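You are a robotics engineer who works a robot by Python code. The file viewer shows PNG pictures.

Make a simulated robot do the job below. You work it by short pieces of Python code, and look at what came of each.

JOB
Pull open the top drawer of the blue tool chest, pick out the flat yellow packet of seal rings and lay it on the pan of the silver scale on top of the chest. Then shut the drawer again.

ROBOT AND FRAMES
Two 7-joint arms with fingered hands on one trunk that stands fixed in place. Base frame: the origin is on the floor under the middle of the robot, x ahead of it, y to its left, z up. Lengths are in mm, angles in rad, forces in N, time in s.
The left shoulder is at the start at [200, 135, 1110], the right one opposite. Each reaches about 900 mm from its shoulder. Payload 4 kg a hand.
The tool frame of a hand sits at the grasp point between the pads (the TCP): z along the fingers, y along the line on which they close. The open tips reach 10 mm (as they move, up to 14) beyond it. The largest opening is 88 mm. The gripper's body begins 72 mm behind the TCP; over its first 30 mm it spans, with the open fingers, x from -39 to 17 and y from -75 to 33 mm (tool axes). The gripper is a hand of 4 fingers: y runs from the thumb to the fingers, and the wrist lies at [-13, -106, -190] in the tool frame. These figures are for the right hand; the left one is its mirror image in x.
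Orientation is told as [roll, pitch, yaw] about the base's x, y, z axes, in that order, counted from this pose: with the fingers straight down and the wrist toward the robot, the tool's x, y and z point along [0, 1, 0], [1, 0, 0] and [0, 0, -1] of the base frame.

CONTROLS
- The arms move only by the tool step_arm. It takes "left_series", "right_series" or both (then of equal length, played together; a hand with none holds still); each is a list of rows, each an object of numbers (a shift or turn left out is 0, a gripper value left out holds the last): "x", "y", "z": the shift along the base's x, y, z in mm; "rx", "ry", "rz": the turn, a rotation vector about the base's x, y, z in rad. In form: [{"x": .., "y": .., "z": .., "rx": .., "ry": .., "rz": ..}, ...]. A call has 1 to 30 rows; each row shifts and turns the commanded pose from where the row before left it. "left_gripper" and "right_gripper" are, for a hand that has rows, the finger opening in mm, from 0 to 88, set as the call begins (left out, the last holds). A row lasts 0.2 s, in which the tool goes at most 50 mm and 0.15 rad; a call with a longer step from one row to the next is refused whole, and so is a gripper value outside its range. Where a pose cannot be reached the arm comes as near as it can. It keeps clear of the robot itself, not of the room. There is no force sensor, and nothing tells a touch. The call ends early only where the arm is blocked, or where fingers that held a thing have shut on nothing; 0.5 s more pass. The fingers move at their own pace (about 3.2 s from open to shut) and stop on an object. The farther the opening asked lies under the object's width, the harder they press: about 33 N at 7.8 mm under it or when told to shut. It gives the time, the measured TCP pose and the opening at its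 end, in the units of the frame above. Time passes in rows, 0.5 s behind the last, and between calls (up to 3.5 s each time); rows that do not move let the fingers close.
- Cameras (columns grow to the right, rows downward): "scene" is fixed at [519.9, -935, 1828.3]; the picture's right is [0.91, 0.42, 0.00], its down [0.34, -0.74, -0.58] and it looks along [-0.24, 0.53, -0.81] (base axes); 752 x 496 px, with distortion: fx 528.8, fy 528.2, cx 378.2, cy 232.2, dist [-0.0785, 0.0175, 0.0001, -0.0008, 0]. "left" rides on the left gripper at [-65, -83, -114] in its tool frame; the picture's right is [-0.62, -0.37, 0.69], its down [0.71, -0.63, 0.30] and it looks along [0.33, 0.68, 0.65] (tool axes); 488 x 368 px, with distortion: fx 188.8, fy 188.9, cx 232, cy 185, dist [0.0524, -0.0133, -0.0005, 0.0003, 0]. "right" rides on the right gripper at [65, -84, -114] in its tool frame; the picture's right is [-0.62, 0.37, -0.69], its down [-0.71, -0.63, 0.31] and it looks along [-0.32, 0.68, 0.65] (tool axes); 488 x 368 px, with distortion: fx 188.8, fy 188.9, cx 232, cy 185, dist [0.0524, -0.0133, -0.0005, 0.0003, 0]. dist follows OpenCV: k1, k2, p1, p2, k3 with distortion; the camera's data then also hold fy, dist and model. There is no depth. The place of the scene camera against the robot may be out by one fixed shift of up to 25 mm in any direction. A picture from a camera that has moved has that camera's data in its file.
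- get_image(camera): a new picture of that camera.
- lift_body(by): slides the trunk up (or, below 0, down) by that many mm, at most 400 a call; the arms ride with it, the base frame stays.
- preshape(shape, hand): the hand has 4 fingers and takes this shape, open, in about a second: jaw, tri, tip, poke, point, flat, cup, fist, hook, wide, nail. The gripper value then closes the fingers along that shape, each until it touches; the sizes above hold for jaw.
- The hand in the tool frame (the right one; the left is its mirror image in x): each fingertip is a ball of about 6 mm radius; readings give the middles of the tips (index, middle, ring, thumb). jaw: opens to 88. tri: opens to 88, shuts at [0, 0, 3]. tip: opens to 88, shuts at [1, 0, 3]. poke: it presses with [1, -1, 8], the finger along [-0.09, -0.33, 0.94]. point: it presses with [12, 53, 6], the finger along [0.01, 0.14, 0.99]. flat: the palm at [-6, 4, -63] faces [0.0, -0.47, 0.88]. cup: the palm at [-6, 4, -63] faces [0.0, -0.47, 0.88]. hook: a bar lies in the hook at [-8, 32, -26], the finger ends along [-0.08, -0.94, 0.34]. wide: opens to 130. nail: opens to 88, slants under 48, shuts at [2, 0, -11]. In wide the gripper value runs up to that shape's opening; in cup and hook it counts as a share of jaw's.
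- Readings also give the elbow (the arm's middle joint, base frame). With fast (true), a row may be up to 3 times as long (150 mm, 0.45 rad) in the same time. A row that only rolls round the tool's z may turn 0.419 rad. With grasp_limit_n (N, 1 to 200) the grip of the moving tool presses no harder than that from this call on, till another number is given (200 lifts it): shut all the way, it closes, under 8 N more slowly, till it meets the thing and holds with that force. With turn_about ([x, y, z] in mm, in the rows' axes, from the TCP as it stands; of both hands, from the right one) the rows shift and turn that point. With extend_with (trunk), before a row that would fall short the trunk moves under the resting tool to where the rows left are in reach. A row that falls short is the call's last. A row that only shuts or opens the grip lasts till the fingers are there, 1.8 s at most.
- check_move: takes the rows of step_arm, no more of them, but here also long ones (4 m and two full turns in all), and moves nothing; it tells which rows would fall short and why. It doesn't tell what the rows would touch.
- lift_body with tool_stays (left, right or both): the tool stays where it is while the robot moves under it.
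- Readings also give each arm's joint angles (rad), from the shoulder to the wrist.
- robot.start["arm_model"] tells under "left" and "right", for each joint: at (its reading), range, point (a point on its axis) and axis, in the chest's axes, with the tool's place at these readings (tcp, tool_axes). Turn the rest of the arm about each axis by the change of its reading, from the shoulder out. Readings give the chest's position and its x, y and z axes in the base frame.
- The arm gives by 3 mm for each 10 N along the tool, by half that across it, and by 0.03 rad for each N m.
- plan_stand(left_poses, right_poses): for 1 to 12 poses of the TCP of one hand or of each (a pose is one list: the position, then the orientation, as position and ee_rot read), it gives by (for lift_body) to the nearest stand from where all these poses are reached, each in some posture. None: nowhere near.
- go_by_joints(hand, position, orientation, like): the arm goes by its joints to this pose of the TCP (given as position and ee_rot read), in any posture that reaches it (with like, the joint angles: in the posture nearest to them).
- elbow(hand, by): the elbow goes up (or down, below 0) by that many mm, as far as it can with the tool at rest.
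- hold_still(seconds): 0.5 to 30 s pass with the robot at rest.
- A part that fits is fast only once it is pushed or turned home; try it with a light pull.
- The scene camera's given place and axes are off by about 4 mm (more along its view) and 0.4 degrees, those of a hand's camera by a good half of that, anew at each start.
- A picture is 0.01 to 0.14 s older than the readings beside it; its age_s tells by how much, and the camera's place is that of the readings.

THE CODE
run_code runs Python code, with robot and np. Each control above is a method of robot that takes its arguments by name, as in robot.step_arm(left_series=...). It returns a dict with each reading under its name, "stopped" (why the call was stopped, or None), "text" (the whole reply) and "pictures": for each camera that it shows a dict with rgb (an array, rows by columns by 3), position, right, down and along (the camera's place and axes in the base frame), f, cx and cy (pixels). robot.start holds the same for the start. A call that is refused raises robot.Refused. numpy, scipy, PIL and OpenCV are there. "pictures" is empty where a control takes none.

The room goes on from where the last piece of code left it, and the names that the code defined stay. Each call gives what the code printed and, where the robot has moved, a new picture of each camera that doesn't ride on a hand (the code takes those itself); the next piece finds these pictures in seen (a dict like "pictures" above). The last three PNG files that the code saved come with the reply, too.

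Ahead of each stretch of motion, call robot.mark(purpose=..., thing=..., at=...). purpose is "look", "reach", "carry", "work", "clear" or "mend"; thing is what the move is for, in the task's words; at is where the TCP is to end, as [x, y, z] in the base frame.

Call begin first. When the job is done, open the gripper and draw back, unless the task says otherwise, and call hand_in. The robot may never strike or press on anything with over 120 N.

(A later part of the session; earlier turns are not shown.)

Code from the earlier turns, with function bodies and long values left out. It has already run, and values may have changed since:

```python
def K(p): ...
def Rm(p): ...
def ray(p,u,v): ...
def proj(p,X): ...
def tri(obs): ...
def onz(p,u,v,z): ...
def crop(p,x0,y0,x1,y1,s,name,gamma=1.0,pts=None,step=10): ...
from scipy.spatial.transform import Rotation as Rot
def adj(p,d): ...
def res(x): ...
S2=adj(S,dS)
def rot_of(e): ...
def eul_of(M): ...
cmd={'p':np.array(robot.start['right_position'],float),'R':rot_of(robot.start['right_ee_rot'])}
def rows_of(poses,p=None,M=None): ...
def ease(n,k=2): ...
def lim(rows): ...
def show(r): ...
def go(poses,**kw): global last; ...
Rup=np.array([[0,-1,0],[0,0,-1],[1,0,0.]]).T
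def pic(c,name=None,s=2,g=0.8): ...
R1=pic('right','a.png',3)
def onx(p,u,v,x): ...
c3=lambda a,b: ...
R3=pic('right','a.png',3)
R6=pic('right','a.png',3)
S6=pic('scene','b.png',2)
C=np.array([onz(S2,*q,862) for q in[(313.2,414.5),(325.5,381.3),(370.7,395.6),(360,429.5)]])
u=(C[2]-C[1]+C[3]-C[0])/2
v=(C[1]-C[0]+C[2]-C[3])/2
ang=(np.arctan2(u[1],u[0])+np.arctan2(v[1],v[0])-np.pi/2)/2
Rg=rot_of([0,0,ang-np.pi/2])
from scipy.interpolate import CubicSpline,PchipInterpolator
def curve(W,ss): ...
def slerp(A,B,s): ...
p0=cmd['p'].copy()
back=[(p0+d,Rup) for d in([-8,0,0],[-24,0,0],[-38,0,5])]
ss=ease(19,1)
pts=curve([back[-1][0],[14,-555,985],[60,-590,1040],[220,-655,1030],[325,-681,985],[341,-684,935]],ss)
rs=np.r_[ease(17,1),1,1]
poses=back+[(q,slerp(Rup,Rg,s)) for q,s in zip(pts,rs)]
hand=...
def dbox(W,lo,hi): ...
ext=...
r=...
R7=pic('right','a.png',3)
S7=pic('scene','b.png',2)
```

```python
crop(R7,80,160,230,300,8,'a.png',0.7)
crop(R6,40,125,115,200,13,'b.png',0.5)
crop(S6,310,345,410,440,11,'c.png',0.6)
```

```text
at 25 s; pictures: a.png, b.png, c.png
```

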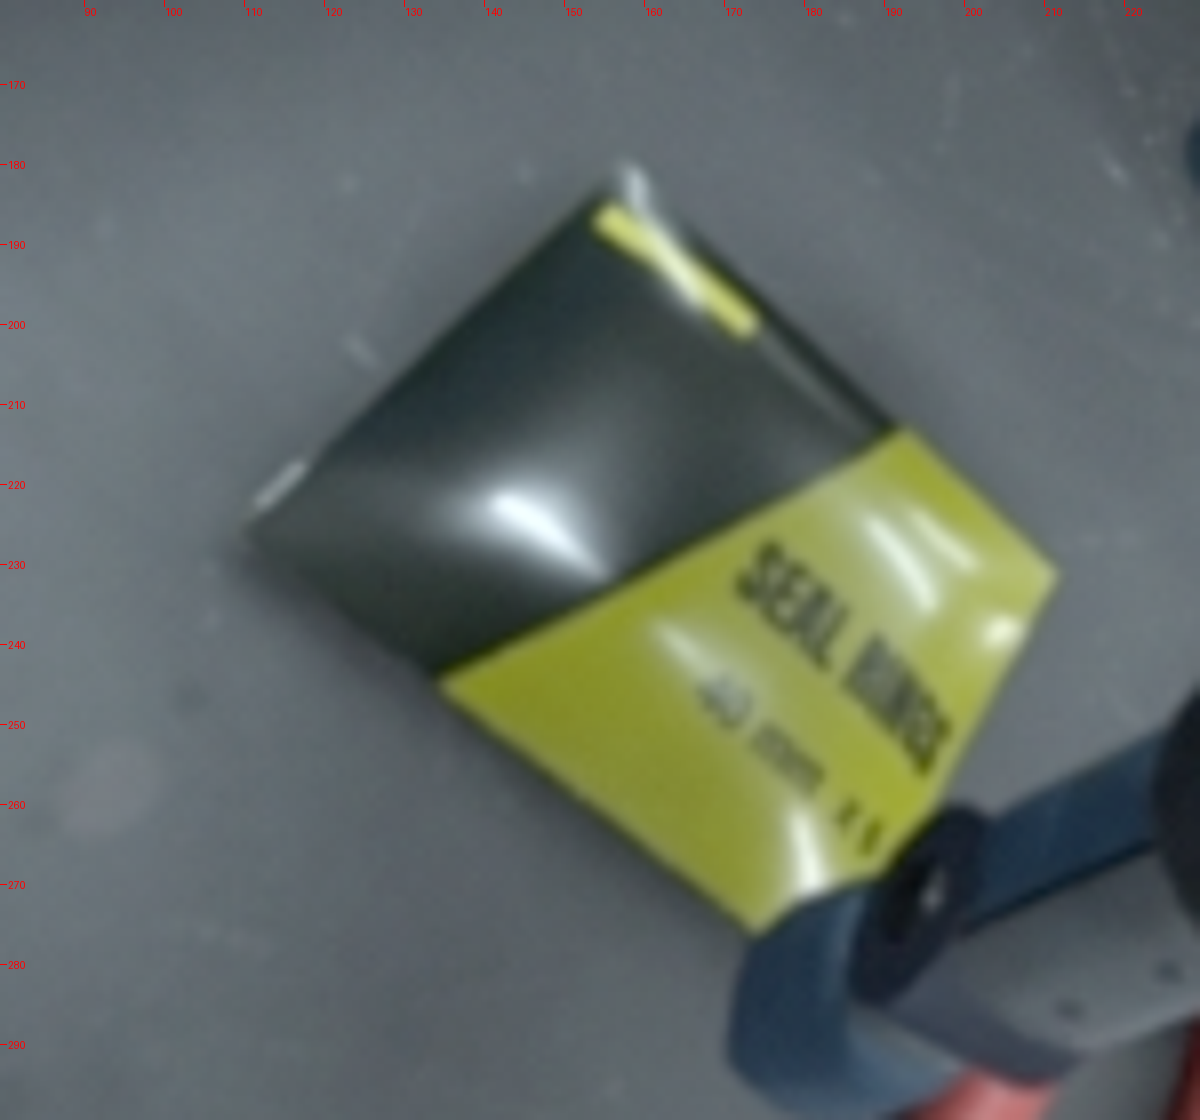

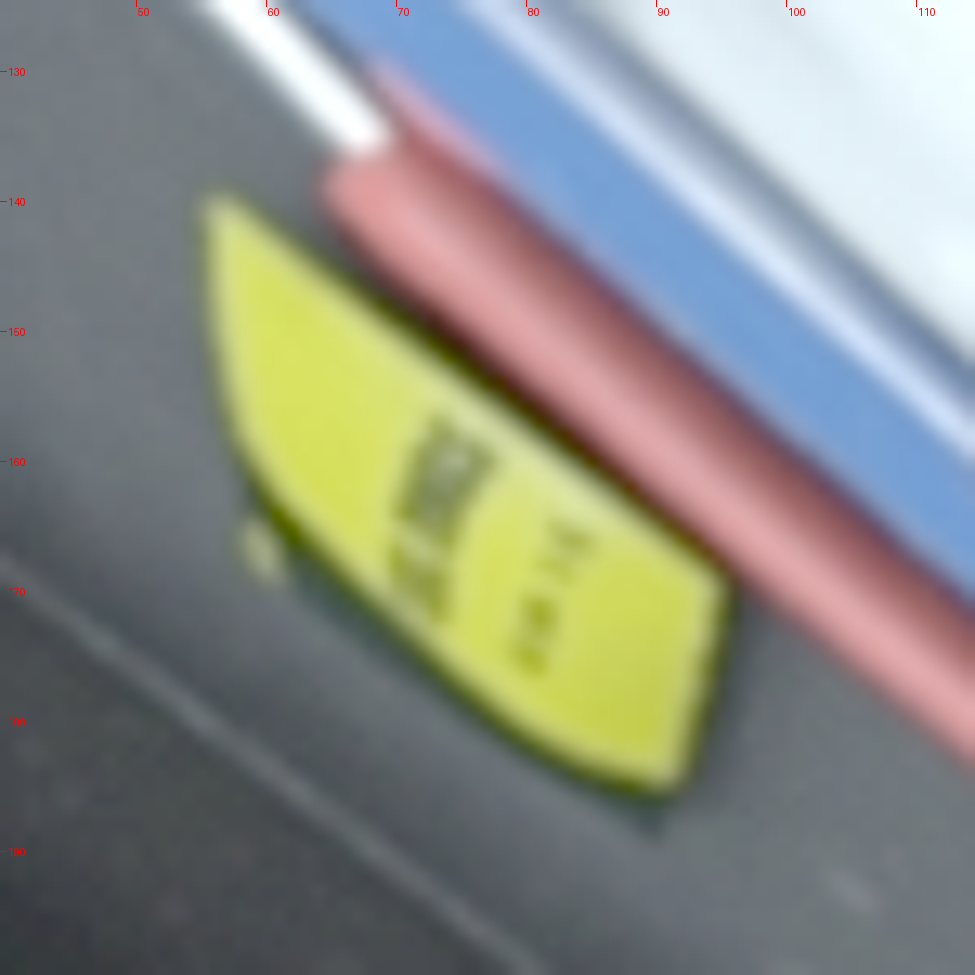

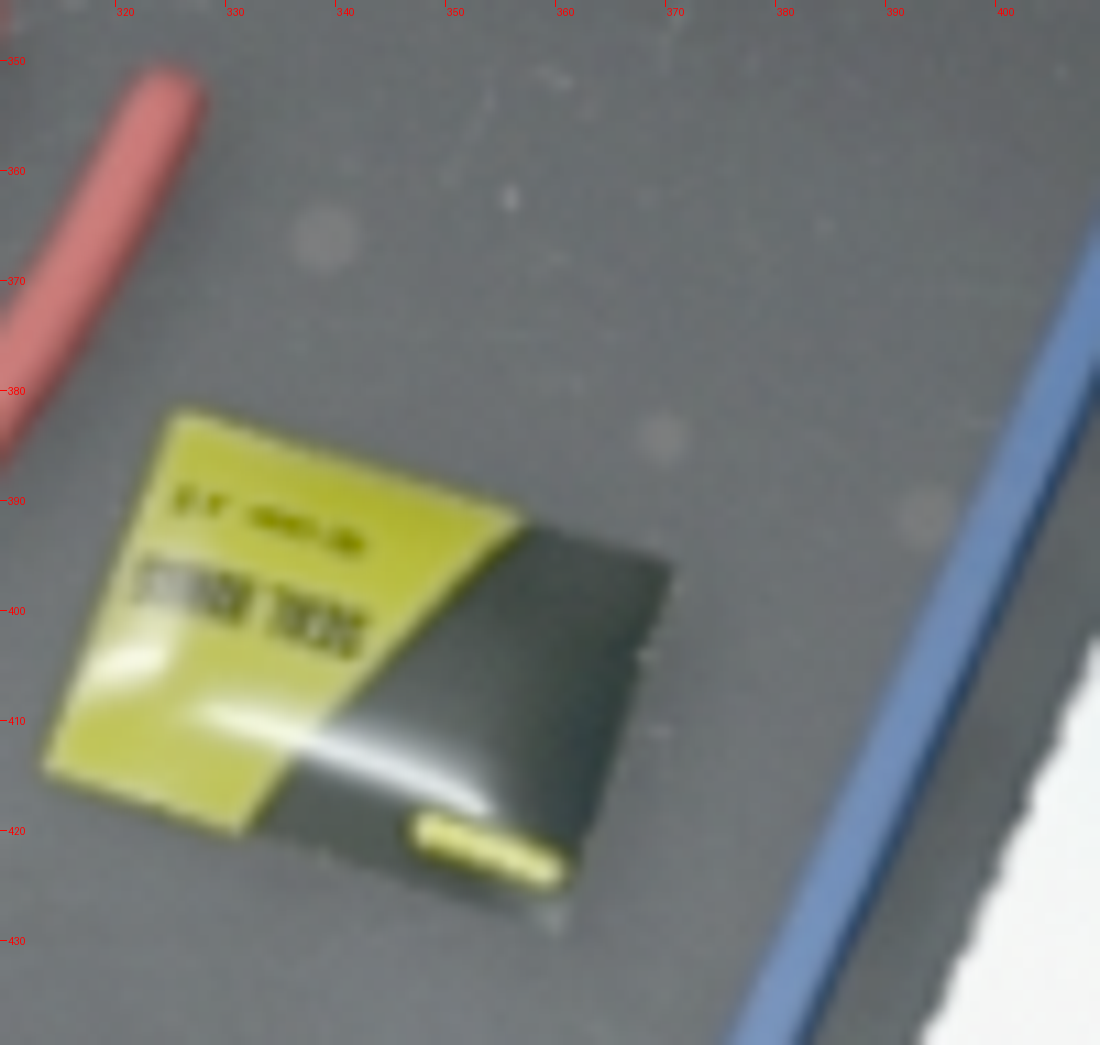

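```python
F={'c1':[(R7,212,231),(R6,55.3,139.3),(S2,313.2,414.5)],
'y1':[(R7,193,212.5),(S2,331.7,420.7)],
'y2':[(R7,133.7,244.8),(R6,92,185),(S2,358,391.5)],
'c3':[(R7,109.3,225.5),(R6,90,189.3),(S2,370.7,395.6)],
'c4':[(R7,158.3,179.5),(S2,360,429.5)],
'S':[(R7,174.3,231),(R6,72,171.5),(S2,341.3,402)],
'S2':[(R7,196,252.5),(R6,74.8,158.5),(S2,323,397)],
'6':[(R7,188.3,264),(R6,83.5,165.3),(S2,326.2,389.8)],
'stain1':[(R7,93.3,258),(S2,369.8,384.3)],
'stain2':[(R7,*c3(432,966)),(S2,339,366.3)],
'stain3':[(R7,*c3(108,660)),(S2,393.7,391.7)],
'speck':[(R7,*c3(294,990)),(S2,356,362.5)]}
for k,o in F.items():
    print(k,tri(o), tri(o[:2]) if len(o)>2 else '', tri(o[::2]) if len(o)>2 else '')
for z in (860,864):
    Q=np.array([onz(R7,*F[k][0][1:],z) for k in('c1','y1','c4','c3','y2')]+[onz(R7,174,276.5,z)]);print(z,Q,(Q-np.array(r['right_position']))@rot_of(r['right_ee_rot']))
M=rot_of(r['right_ee_rot']);tips=np.array(r['right_position'])+np.array(r['right_fingertips'])@M.T
crop(S7,290,290,430,440,7,'b.png',0.7,proj(S2,np.r_[tips,[R7['position']]]))
print(R7['position'],onz(R7,*c3(0,305),972),onz(R7,*c3(400,235),972))
```

```text
c1 (array([ 305.3, -723. ,  859.3]), [3.2, 3.9, 2.1]) (array([ 306.4, -724.5,  858.2]), [3.2, 3.2]) (array([ 305.3, -721.1,  857.3]), [1.6, 1.6])
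y1 (array([ 340.5, -716.7,  857.4]), [1.1, 1.1])  
y2 (array([ 360.5, -649.5,  859.5]), [2.7, 3.1, 1.5]) (array([ 361.7, -650.1,  858.6]), [2.7, 2.7]) (array([ 360.2, -647.8,  857.2]), [1.3, 1.3])
c3 (array([ 385.9, -647.1,  859.5]), [3.6, 4.1, 2.3]) (array([ 388. , -648.1,  858. ]), [3.4, 3.4]) (array([ 385.9, -644.9,  858.2]), [2.2, 2.2])
c4 (array([ 394.5, -709.1,  857.9]), [1.8, 1.8])  
S (array([ 343.4, -682.2,  867.8]), [3.4, 3.3, 1.9]) (array([ 345., -683.,  867.]), [3.0, 3.0]) (array([ 342.9, -680.8,  864.6]), [1.9, 1.9])
S2 (array([ 307. , -687.7,  862.3]), [3.3, 4.2, 2.3]) (array([ 308.1, -689. ,  861.2]), [3.5, 3.5]) (array([ 306.8, -685.6,  859.8]), [1.6, 1.6])
6 (array([ 306.3, -673.1,  862.2]), [3.3, 4.1, 2.4]) (array([ 307.6, -674.3,  861.1]), [3.4, 3.4]) (array([ 305.9, -671. ,  859.7]), [1.7, 1.7])
stain1 (array([ 373.1, -623.2,  848.8]), [1.5, 1.5])  
stain2 (array([ 302.7, -615.3,  846.2]), [0.9, 0.9])  
stain3 (array([ 420.3, -617.5,  850.9]), [1.8, 1.8])  
speck (array([ 329.2, -594.2,  845.2]), [1.1, 1.1])  
860 [[ 308.2 -719.4  860. ]
 [ 342.4 -714.9  860. ]
 [ 396.2 -707.4  860. ]
 [ 388.1 -644.   860. ]
 [ 362.1 -646.9  860. ]
 [ 312.3 -653.1  860. ]] [[-37.7405  31.6297  76.5634]
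 [ -3.2458  31.6976  76.5635]
 [ 51.0736  31.3871  76.5629]
 [ 51.4394 -32.5271  76.4351]
 [ 25.2844 -33.0952  76.434 ]
 [-24.8981 -33.5436  76.4331]]
864 [[ 310.1 -716.7  864. ]
 [ 343.5 -712.3  864. ]
 [ 396.2 -704.9  864. ]
 [ 388.3 -642.8  864. ]
 [ 362.8 -645.7  864. ]
 [ 314.  -651.8  864. ]] [[-35.4998  29.213   72.5586]
 [ -1.8112  29.2741  72.5587]
 [ 51.4046  28.9171  72.558 ]
 [ 51.7966 -33.682   72.4328]
 [ 26.1371 -34.1839  72.4318]
 [-23.0409 -34.599   72.4309]]
[ 394.8 -591.  1048.5] [ 438.4 -615.2  972. ] [ 439.6 -662.6  972. ]
at 25 s; pictures: b.png
```

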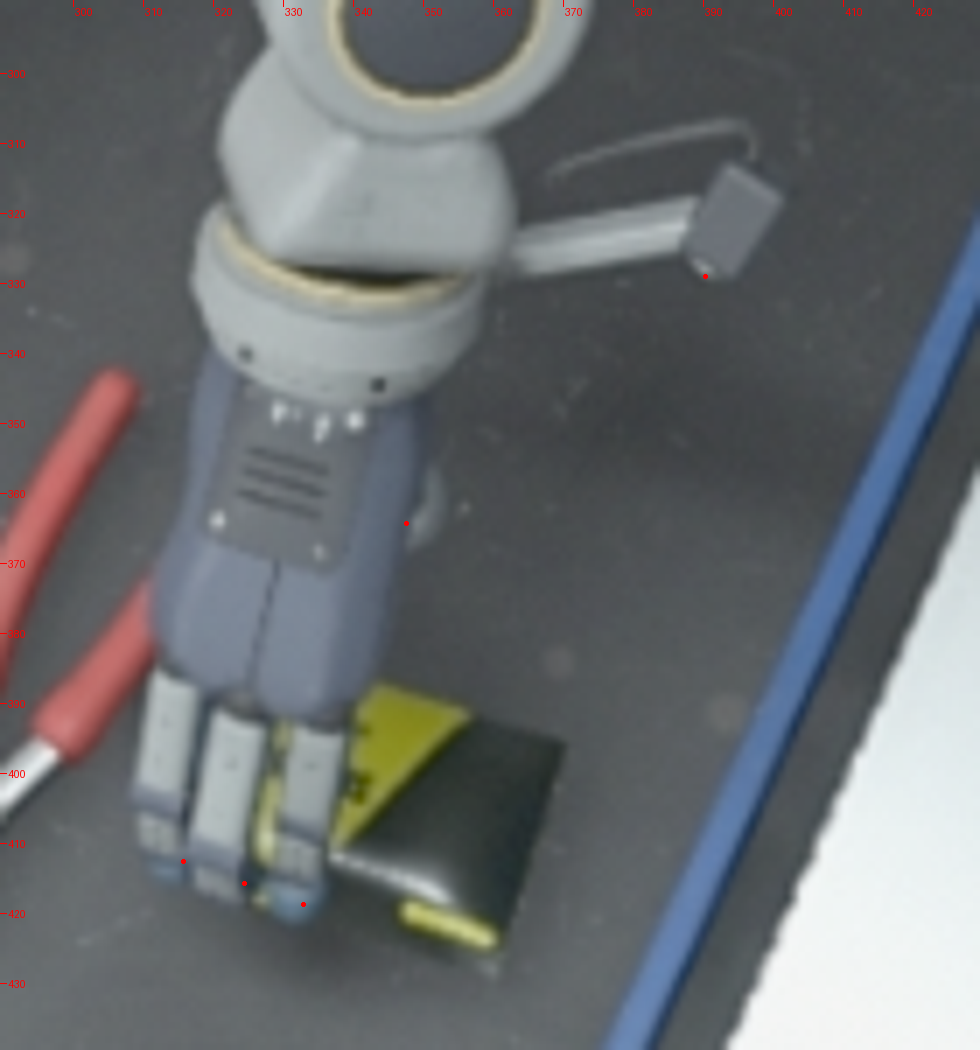

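```python
robot.mark(purpose='reach',thing='yellow packet of seal rings',at=[348,-682,862])
p0=cmd['p'].copy(); print(p0)
poses=[(p0+np.array(d),Rg) for d in([2,.4,-9],[5,1,-26],[6.5,1.3,-45],[6.5,1.3,-59],[6.5,1.3,-69],[6.5,1.3,-74.5])]
r=go(poses); print(cmd['p'])
R8=pic('right','a.png',3); S8=pic('scene')
M=rot_of(r['right_ee_rot']);tips=np.array(r['right_position'])+np.array(r['right_fingertips'])@M.T;print(tips)
crop(R8,90,130,290,320,6,'b.png',0.6,proj(R8,tips))
crop(S8,290,290,430,450,7,'c.png',0.7,proj(S2,tips))
```

```text
[ 341. -684.  935.]
stopped None
time 26.8
right_position [348.0, -682.3, 861.9]
right_ee_rot [0.001, -0.002, -1.44]
right_opening 77.9
right_fingertips [[6.8, 48.4, 3.1], [-8.5, 47.6, 3.7], [-23.5, 48.0, 0.0], [-0.5, -49.1, 1.2]]
right_joint angles [1.574, 0.862, 0.353, 1.88, 0.859, -0.361, -0.908]
right_elbow [211.7, -432.3, 1319.0]
chest position [200.7, -0.9, 1110.2]
left_position [384.5, -74.4, 1246.2]
[ 347.5 -682.7  860.5]
[[ 361.0583 -729.4053  858.9036]
 [ 345.7854 -730.6088  858.2867]
 [ 330.9611 -732.9549  861.9725]
 [ 341.102  -633.6869  860.6013]]
at 27 s; pictures: scene, a.png, b.png, c.png
```

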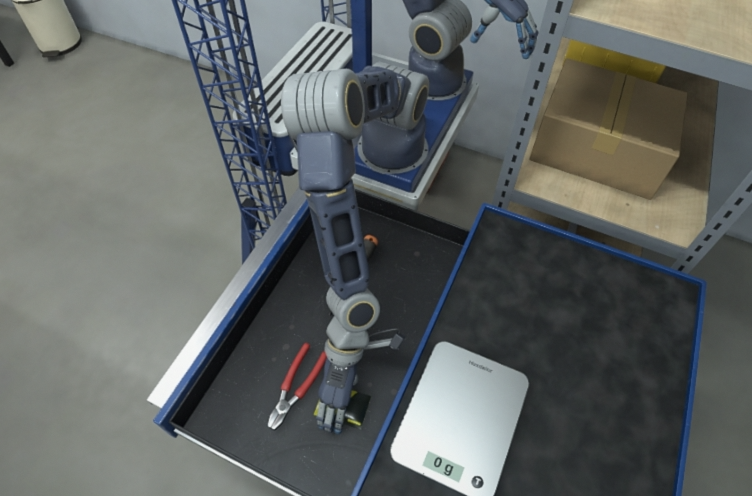

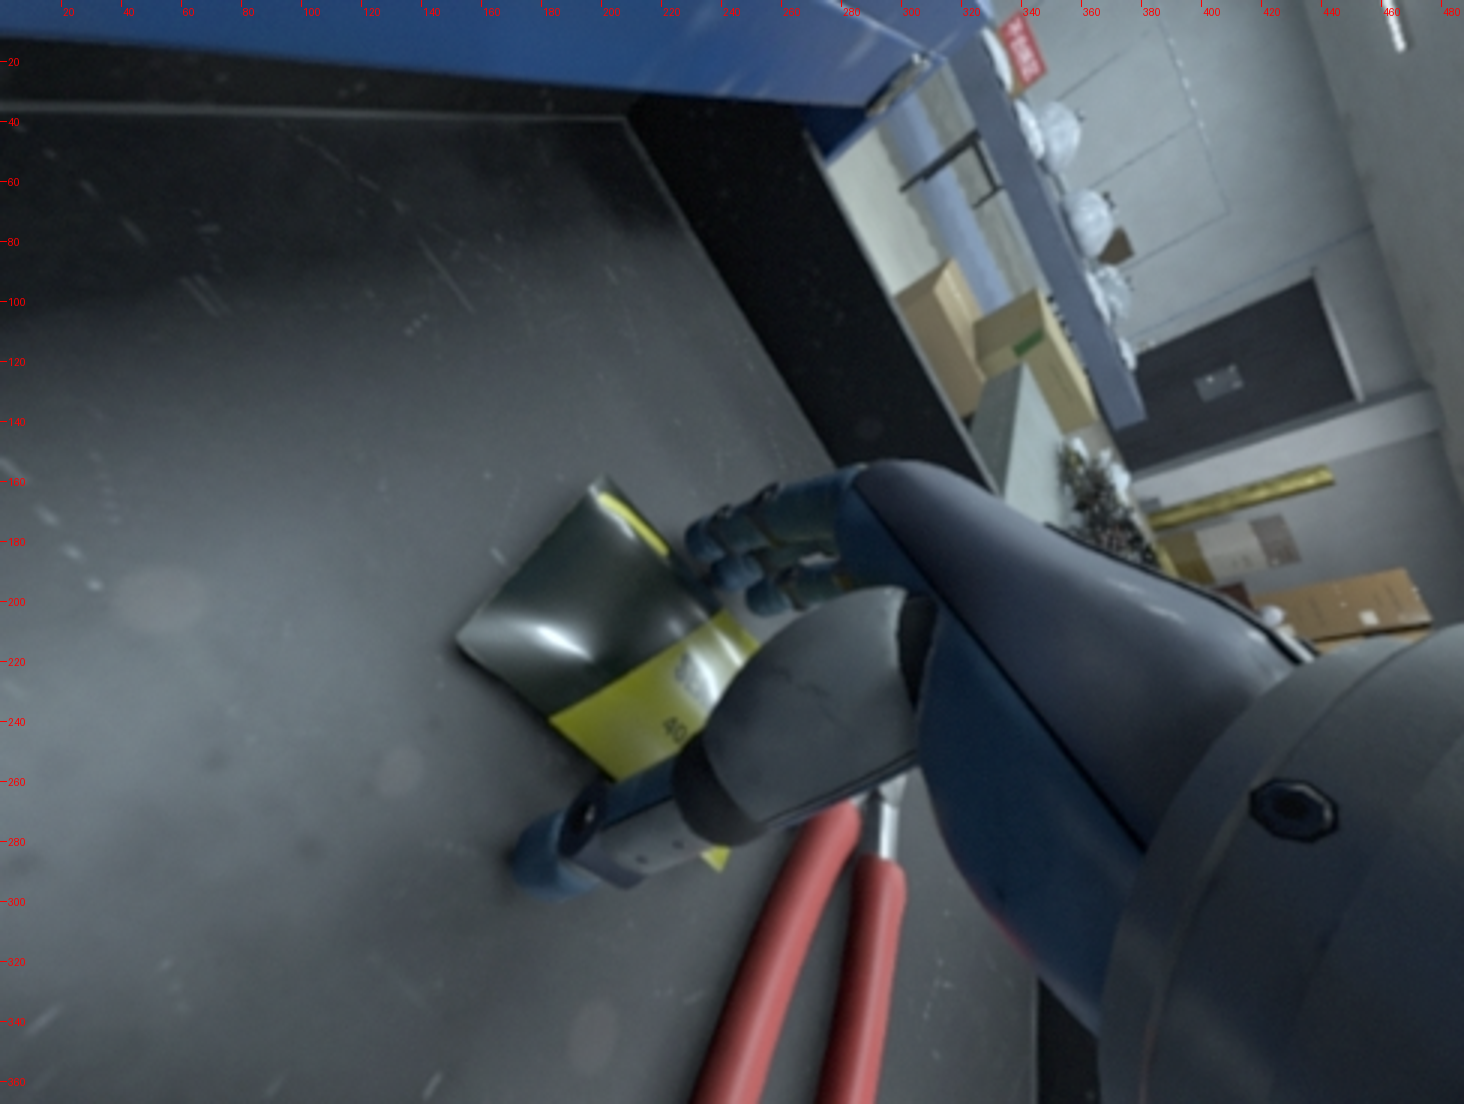

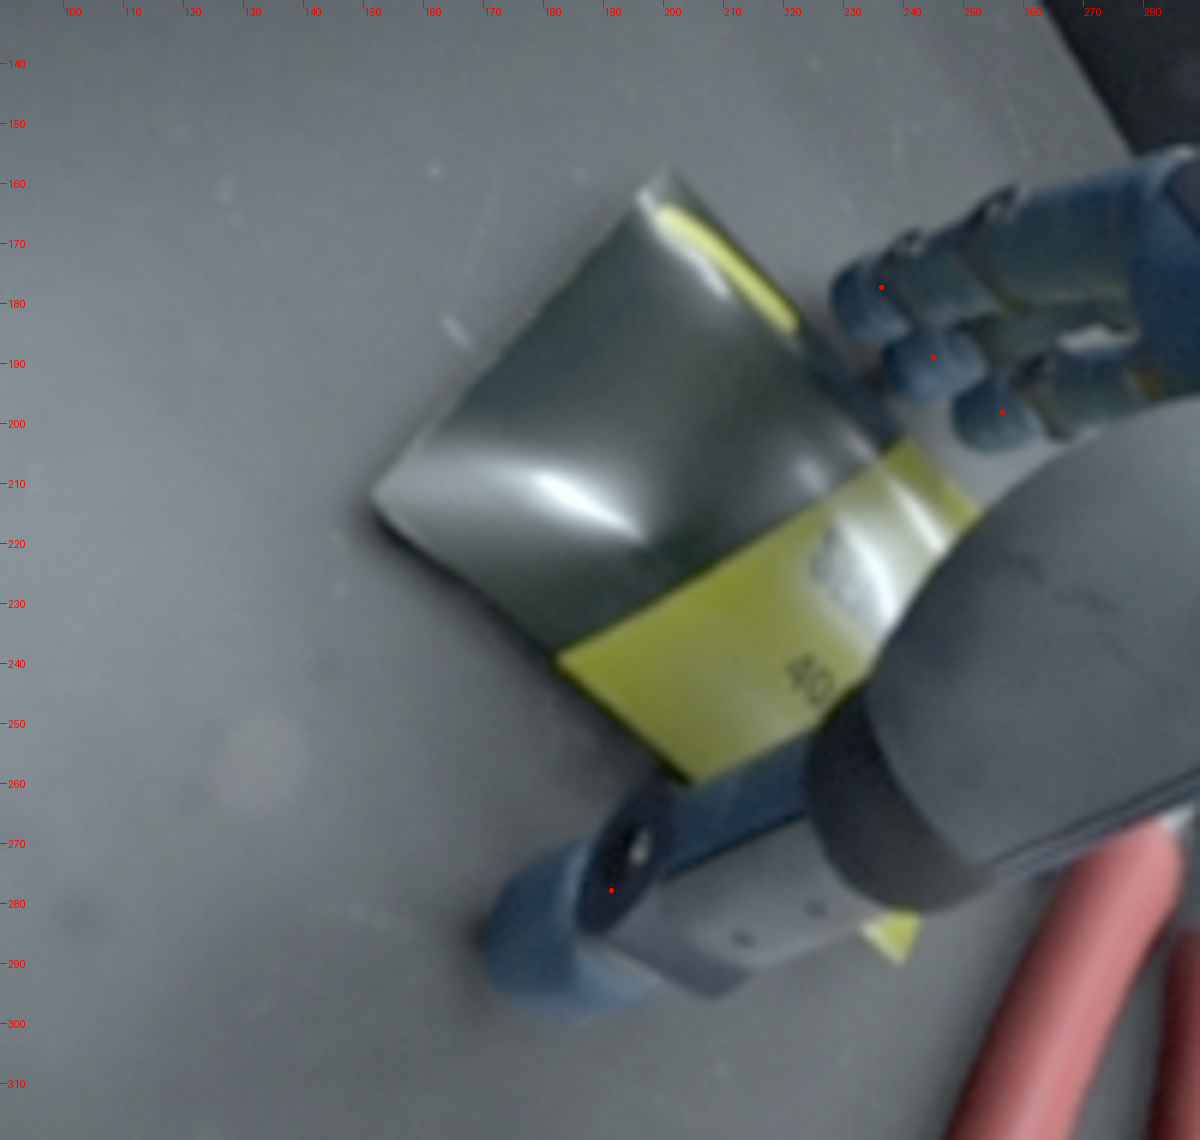

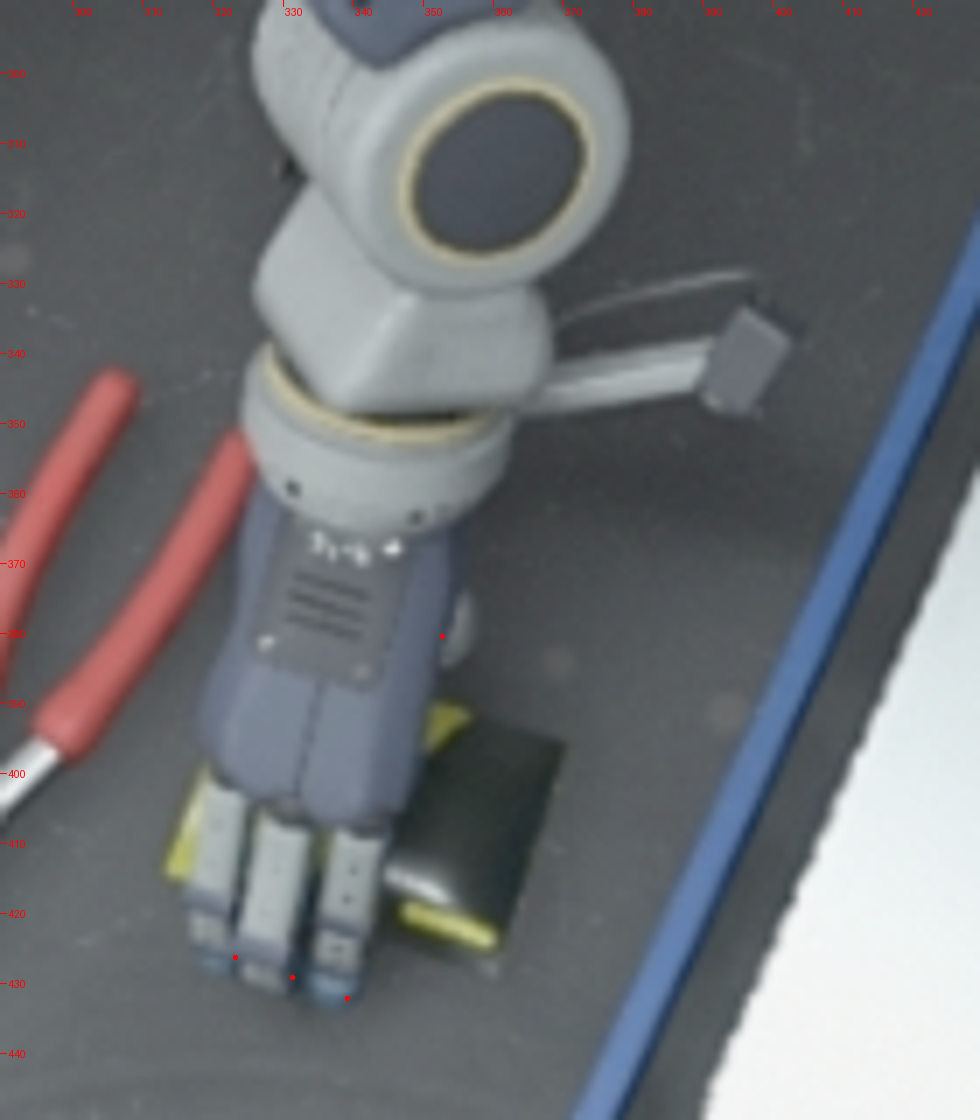

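```python
G={'y1':[(R7,193,212.5),(R8,241,202)],'y2':[(R7,133.7,244.8),(R8,181.7,239)],'c3':[(R7,109.3,225.5),(R8,150.7,212)],'c4':[(R7,158.3,179.5),(R8,201,157.5)],
'stain1':[(R7,93.3,258),(R8,132.5,256)],'stain2':[(R7,*c3(432,966)),(R8,*c3(592,1037))],'stain3':[(R7,*c3(108,660)),(R8,*c3(160,598))],'speck':[(R7,*c3(294,990)),(R8,*c3(433,1084))],
'speck2':[(R7,124.3,203.3),(R8,165.3,184.7)],'speck3':[(R7,123,182.3),(R8,161.7,157.8)],'dark':[(R7,103,246.5),(R8,144,240.5)],'40':[(R7,170,247.5),(R8,224.3,242.5)]}
for k,o in G.items(): print(k,tri(o))
for z in (857,860):
    Q=np.array([onz(R8,*G[k][1][1:],z) for k in('y1','c4','c3','y2')]+[onz(R8,239.7,290.3,z)]);print(z,(Q-np.array(r['right_position']))@rot_of(r['right_ee_rot']))
```

```text
y1 (array([ 340.9, -716.9,  856.4]), [0.6, 0.6])
y2 (array([ 361. , -648.5,  854.3]), [0.1, 0.1])
c3 (array([ 387.9, -647. ,  849.3]), [0.1, 0.1])
c4 (array([ 396.5, -711.6,  853.3]), [0.2, 0.2])
stain1 (array([ 373.9, -624. ,  842.7]), [0.1, 0.1])
stain2 (array([ 303.5, -615.1,  846.1]), [0.6, 0.6])
stain3 (array([ 423.7, -617.3,  842.7]), [0.7, 0.7])
speck (array([ 331.6, -594.1,  849.6]), [0.4, 0.4])
speck2 (array([ 396.3, -669.8,  847.4]), [0.1, 0.1])
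speck3 (array([ 414. , -682.6,  847.4]), [0.3, 0.3])
dark (array([ 376.5, -633.6,  845.3]), [0.1, 0.1])
40 (array([ 336.4, -667. ,  863.9]), [0.2, 0.2])
857 [[-11.6248  32.351    4.9531]
 [ 45.1385  31.7492   5.0086]
 [ 45.5071 -33.157    4.8792]
 [ 18.2682 -33.1092   4.8521]
 [-45.7119 -32.8515   4.7886]]
860 [[ -9.7173  29.38     1.949 ]
 [ 45.6319  28.7939   2.0032]
 [ 45.9901 -34.4999   1.877 ]
 [ 19.4583 -34.46     1.8505]
 [-42.9094 -34.1919   1.7887]]
at 27 s; pictures: none, as the robot has not moved
```

```python
robot.mark(purpose='reach',thing='yellow packet of seal rings',at=[348,-682,857])
p0=cmd['p'].copy()
poses=[(p0+[0,0,-3.5],Rg)]+[(p0+[0,0,-5],Rg)]*7
r=go(poses,right_gripper=0,grasp_limit_n=8); print(cmd['p'])
R9=pic('right'); S9=pic('scene')
crop(R9,90,130,290,320,6,'b.png',0.6)
crop(S9,290,290,430,450,7,'c.png',0.7)
```

```text
stopped None
time 28.5
right_position [347.8, -683.9, 860.8]
right_ee_rot [0.0, -0.007, -1.44]
right_opening 60.0
right_fingertips [[5.1, 35.2, 2.8], [-8.9, 41.8, 3.1], [-22.9, 36.7, 0.8], [1.1, -36.3, 1.8]]
right_joint angles [1.574, 0.869, 0.354, 1.876, 0.848, -0.368, -0.901]
right_elbow [215.6, -431.8, 1316.5]
chest position [200.6, -0.7, 1110.3]
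left_position [384.4, -74.1, 1246.2]
[ 347.5 -682.7  855.5]
at 29 s; pictures: scene, b.png, c.png
```

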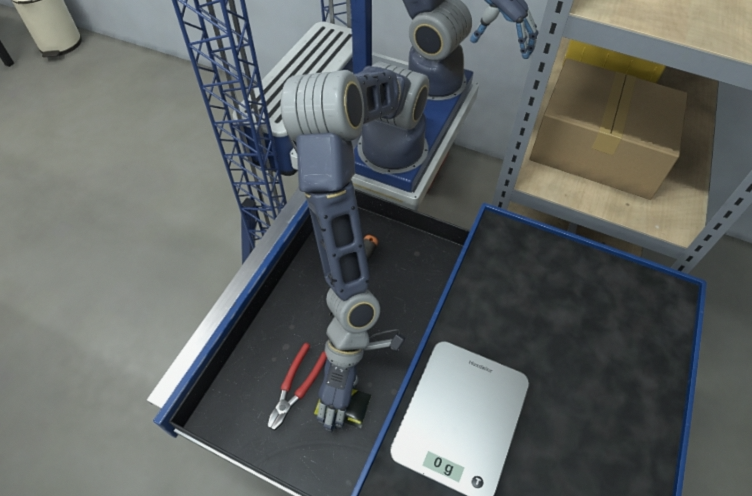

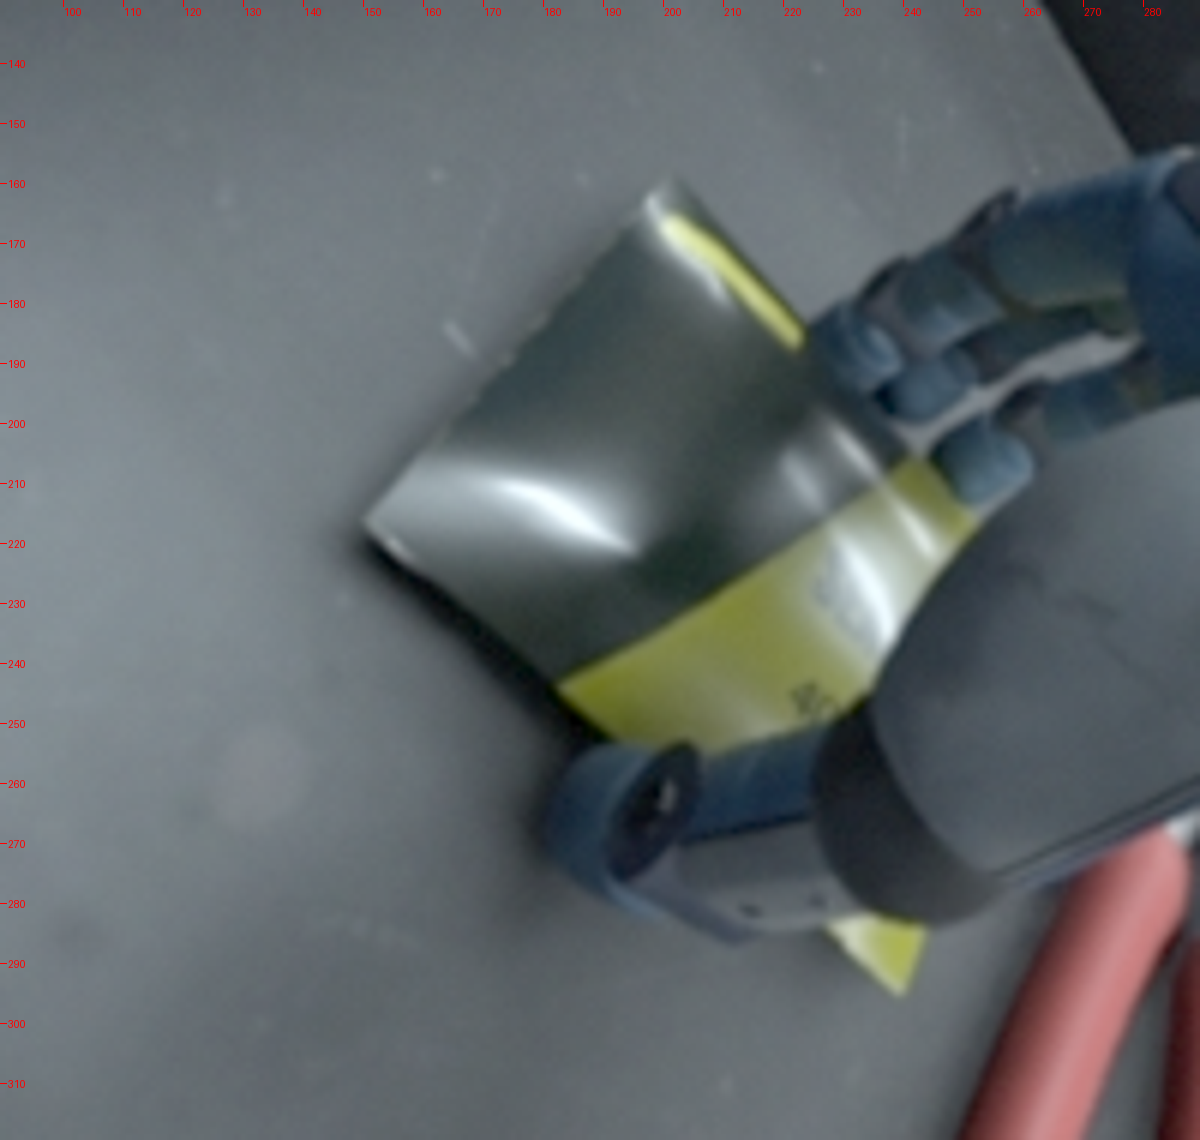

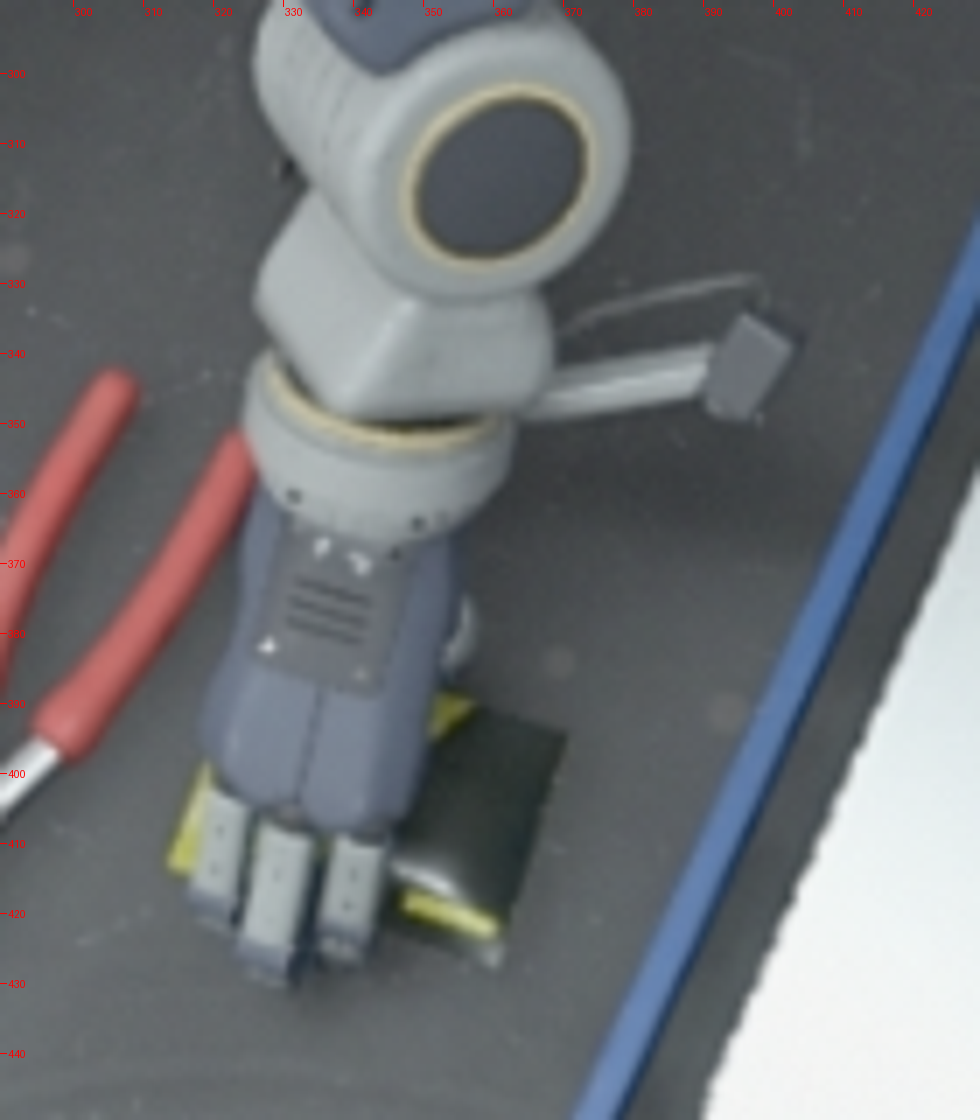

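```python
robot.mark(purpose='carry',thing='yellow packet of seal rings',at=[547,-634,989])
p0=cmd['p'].copy()
r=go([(p0+[0,0,s],Rg) for s in (5,11,19,28,40,54,66)]); print(cmd['p'])
R10=pic('right','a.png',3); S10=pic('scene')
crop(R10,90,130,290,320,6,'b.png',0.6)
crop(S10,260,270,560,496,4,'c.png',0.7)
print([onz(S2,*q,979) for q in[(437,337),(532,375),(386.5,457.5),(490,505),(477,481.5),(443,466),(446,458.5),(480,366)]])
for p,q in[(R1,[(0,600),(300,800)]),(R3,[(0,582),(300,788)]),(R7,[(200,20),(500,60)])]:
    print([onx(p,*c3(*k),x) for k in q for x in(463,466)])
```

```text
stopped None
time 30.3
right_position [347.9, -681.5, 924.1]
right_ee_rot [0.001, -0.002, -1.44]
right_opening 60.5
right_fingertips [[4.9, 35.8, 3.9], [-9.7, 37.2, 4.5], [-22.9, 36.7, 0.8], [-1.4, -35.1, 3.0]]
right_joint angles [1.429, 0.695, 0.164, 1.894, 1.07, -0.188, -1.016]
right_elbow [242.6, -391.2, 1360.7]
chest position [200.8, -0.9, 1110.2]
left_position [384.6, -74.4, 1246.3]
[ 347.5 -682.7  921.5]
[array([ 462.4, -540.4,  979. ]), array([ 632.1, -539.5,  979. ]), array([ 464.5, -759.1,  979. ]), array([ 630. , -758.5,  979. ]), array([ 601.8, -735.3,  979. ]), array([ 547.4, -735.2,  979. ]), array([ 547.7, -723.1,  979. ]), array([ 547.3, -560. ,  979. ])]
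[array([ 463. , -659.1,  979. ]), array([ 466. , -659.8,  978.6]), array([ 463. , -573.6,  979.3]), array([ 466. , -573.2,  978.9])]
[array([ 463. , -648.7,  980. ]), array([ 466. , -649.5,  979.6]), array([ 463. , -586.4,  980.5]), array([ 466. , -586. ,  980.1])]
[array([ 463. , -650.4,  979.6]), array([ 466. , -653. ,  976.6]), array([ 463. , -702.5,  979.7]), array([ 466. , -707.4,  976.7])]
at 30 s; pictures: scene, a.png, b.png, c.png
```

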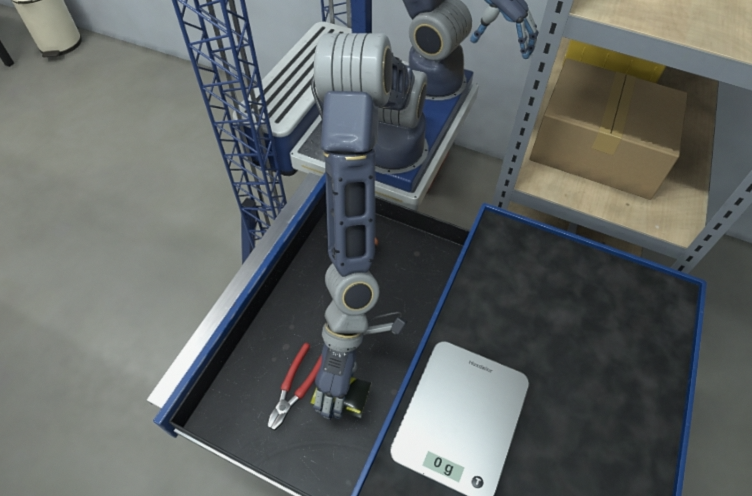

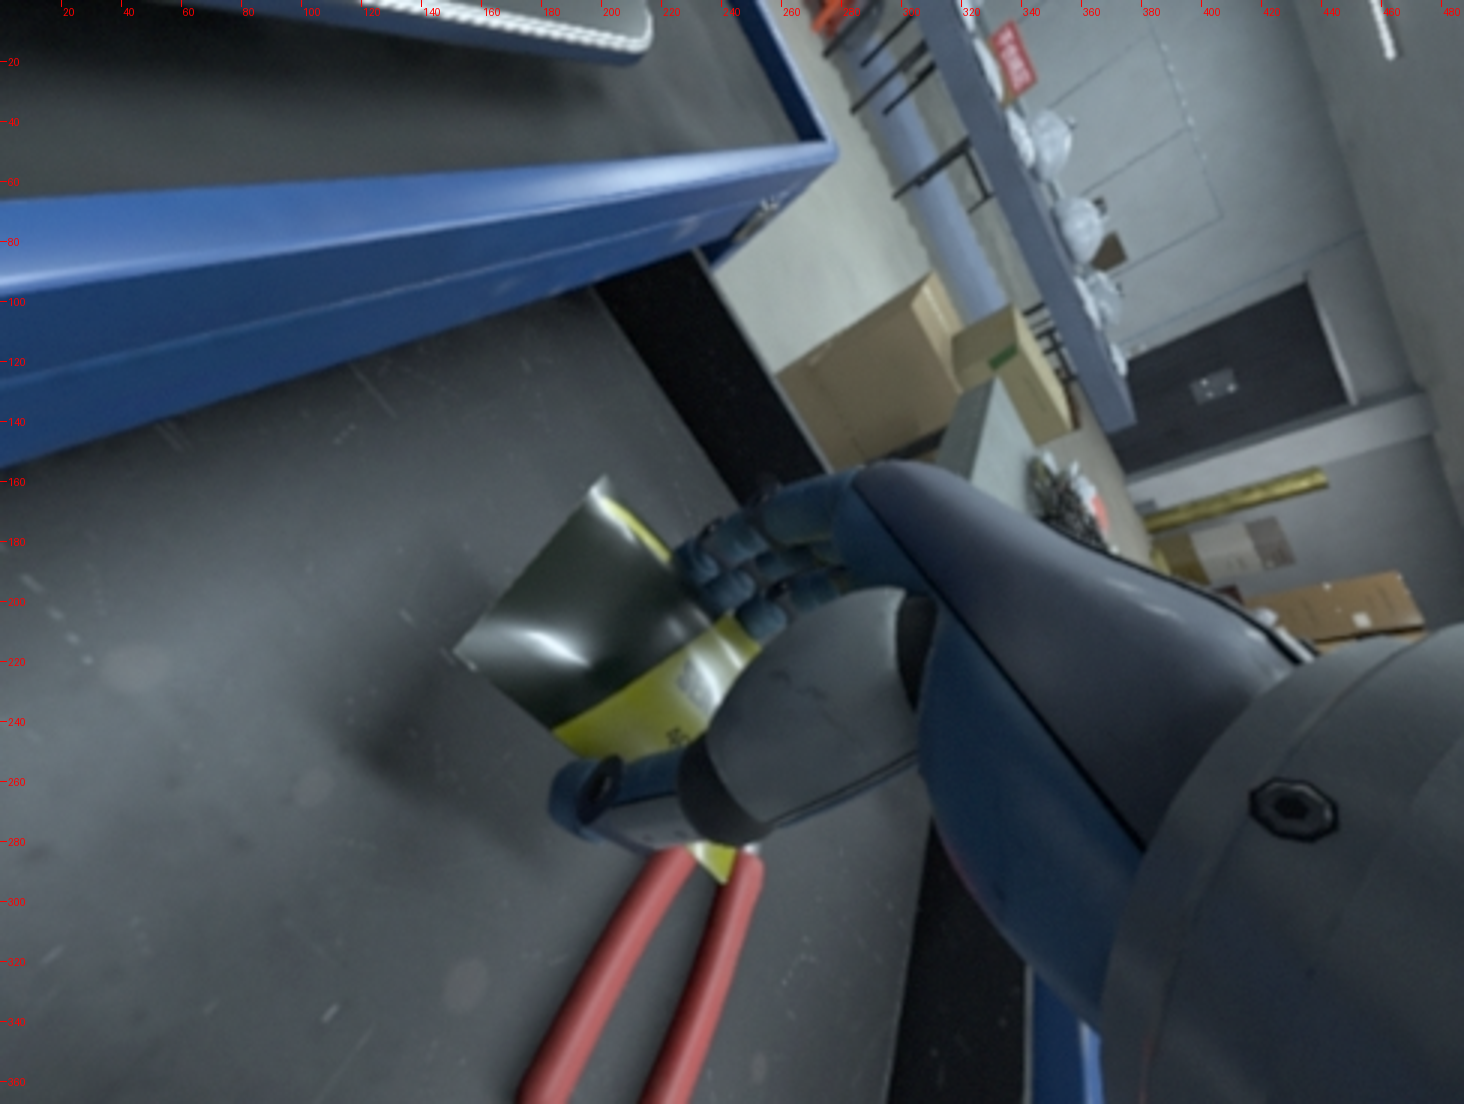

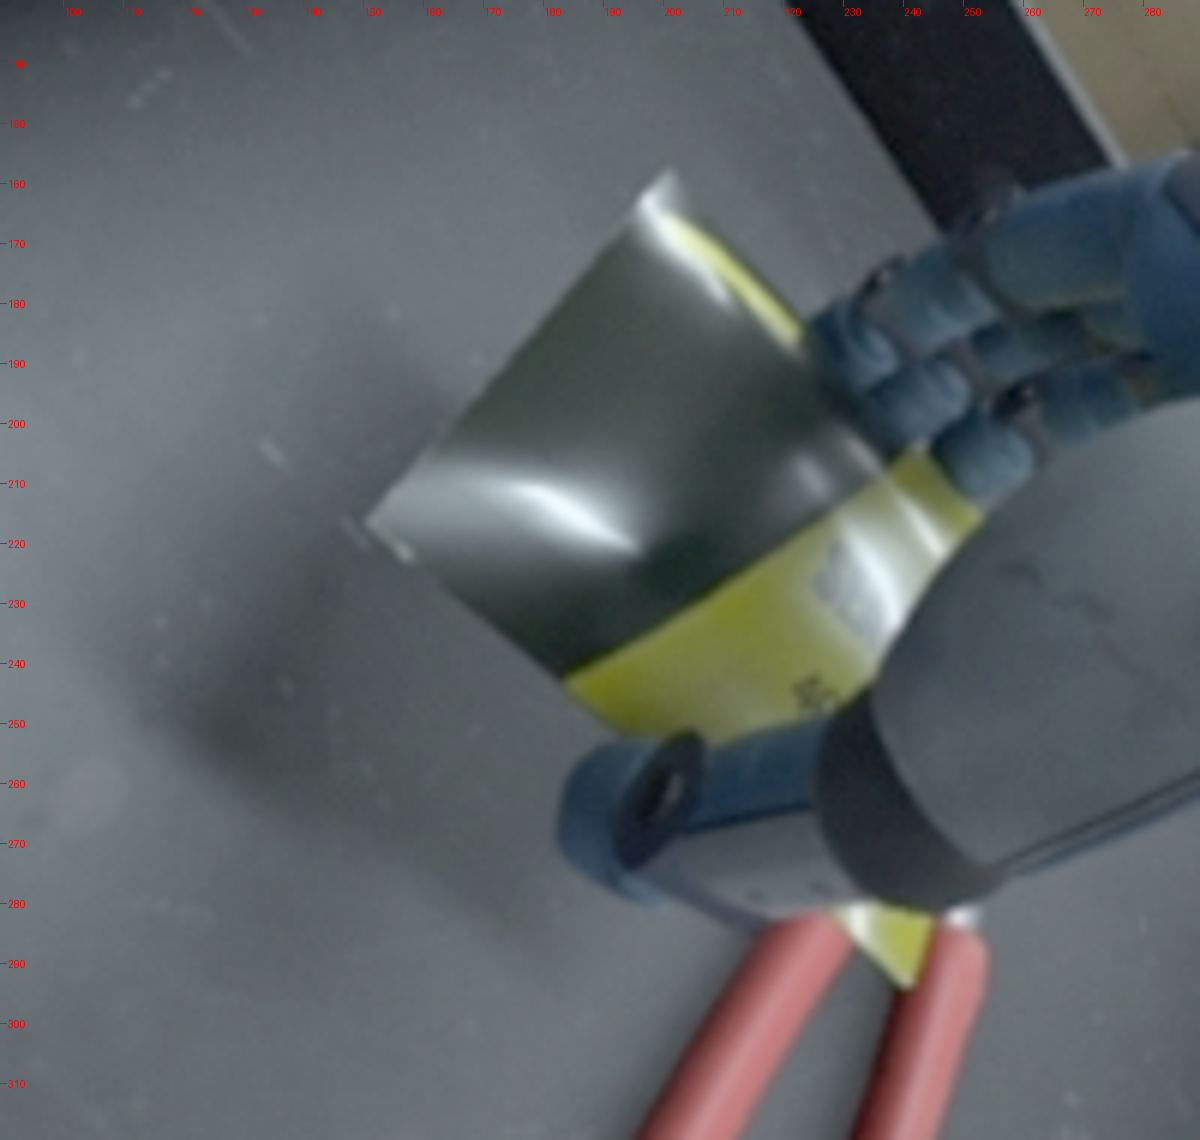

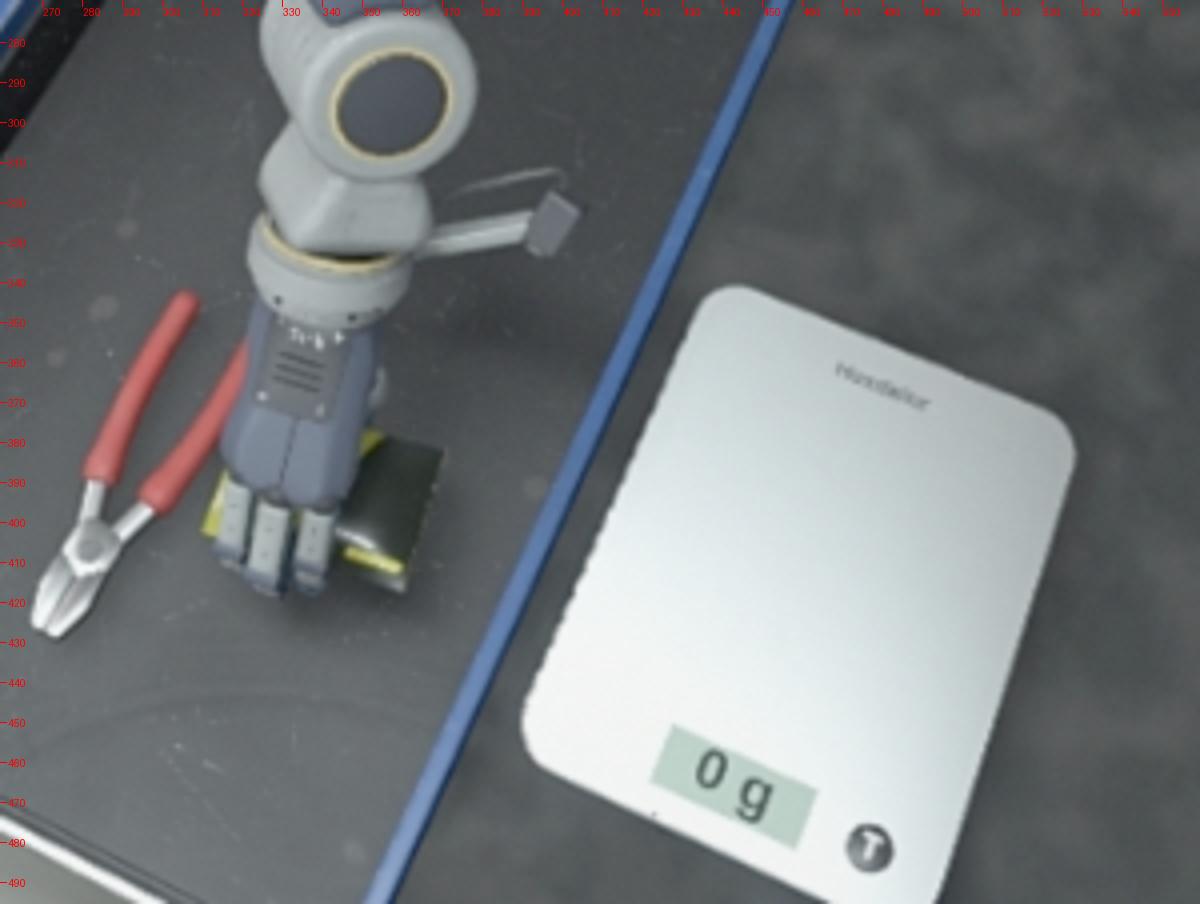

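```python
robot.mark(purpose='carry',thing='yellow packet of seal rings',at=[548,-634,991])
p0=cmd['p'].copy()
pts=list(curve([p0,[352,-681,985],[390,-672,1020],[470,-652,1026],[535,-637,1017],[548,-634.5,1001]],ease(14,2)))+[np.array([548,-634.5,z]) for z in(995,991.5,989.5)]
poses=[(q,Rg) for q in pts]; print(np.array(pts).round(),lim(rows_of(poses)))
r=go(poses)
R11=pic('right','a.png',3); S11=pic('scene')
crop(S11,360,270,580,496,5,'c.png',0.9)
```

```text
[[ 348. -683.  931.]
 [ 348. -682.  948.]
 [ 350. -682.  972.]
 [ 354. -680.  992.]
 [ 372. -676. 1011.]
 [ 393. -671. 1020.]
 [ 415. -666. 1023.]
 [ 438. -660. 1025.]
 [ 463. -654. 1026.]
 [ 487. -648. 1025.]
 [ 511. -642. 1023.]
 [ 533. -637. 1018.]
 [ 543. -635. 1009.]
 [ 548. -634. 1001.]
 [ 548. -634.  995.]
 [ 548. -634.  992.]
 [ 548. -634.  990.]] (np.float64(26.18700839048254), np.float64(0.0), 17)
stopped None
time 34.0
right_position [547.9, -633.9, 990.3]
right_ee_rot [-0.001, -0.002, -1.44]
right_opening 59.4
right_fingertips [[4.9, 35.8, 3.9], [-9.7, 37.2, 4.5], [-22.9, 36.7, 0.8], [1.5, -35.0, 2.5]]
right_joint angles [0.26, 0.904, -0.984, 1.663, 0.965, 0.414, -0.168]
right_elbow [478.8, -238.3, 1319.8]
chest position [201.1, -0.7, 1109.9]
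left_position [384.0, -73.8, 1247.5]
at 34 s; pictures: scene, a.png, c.png
```

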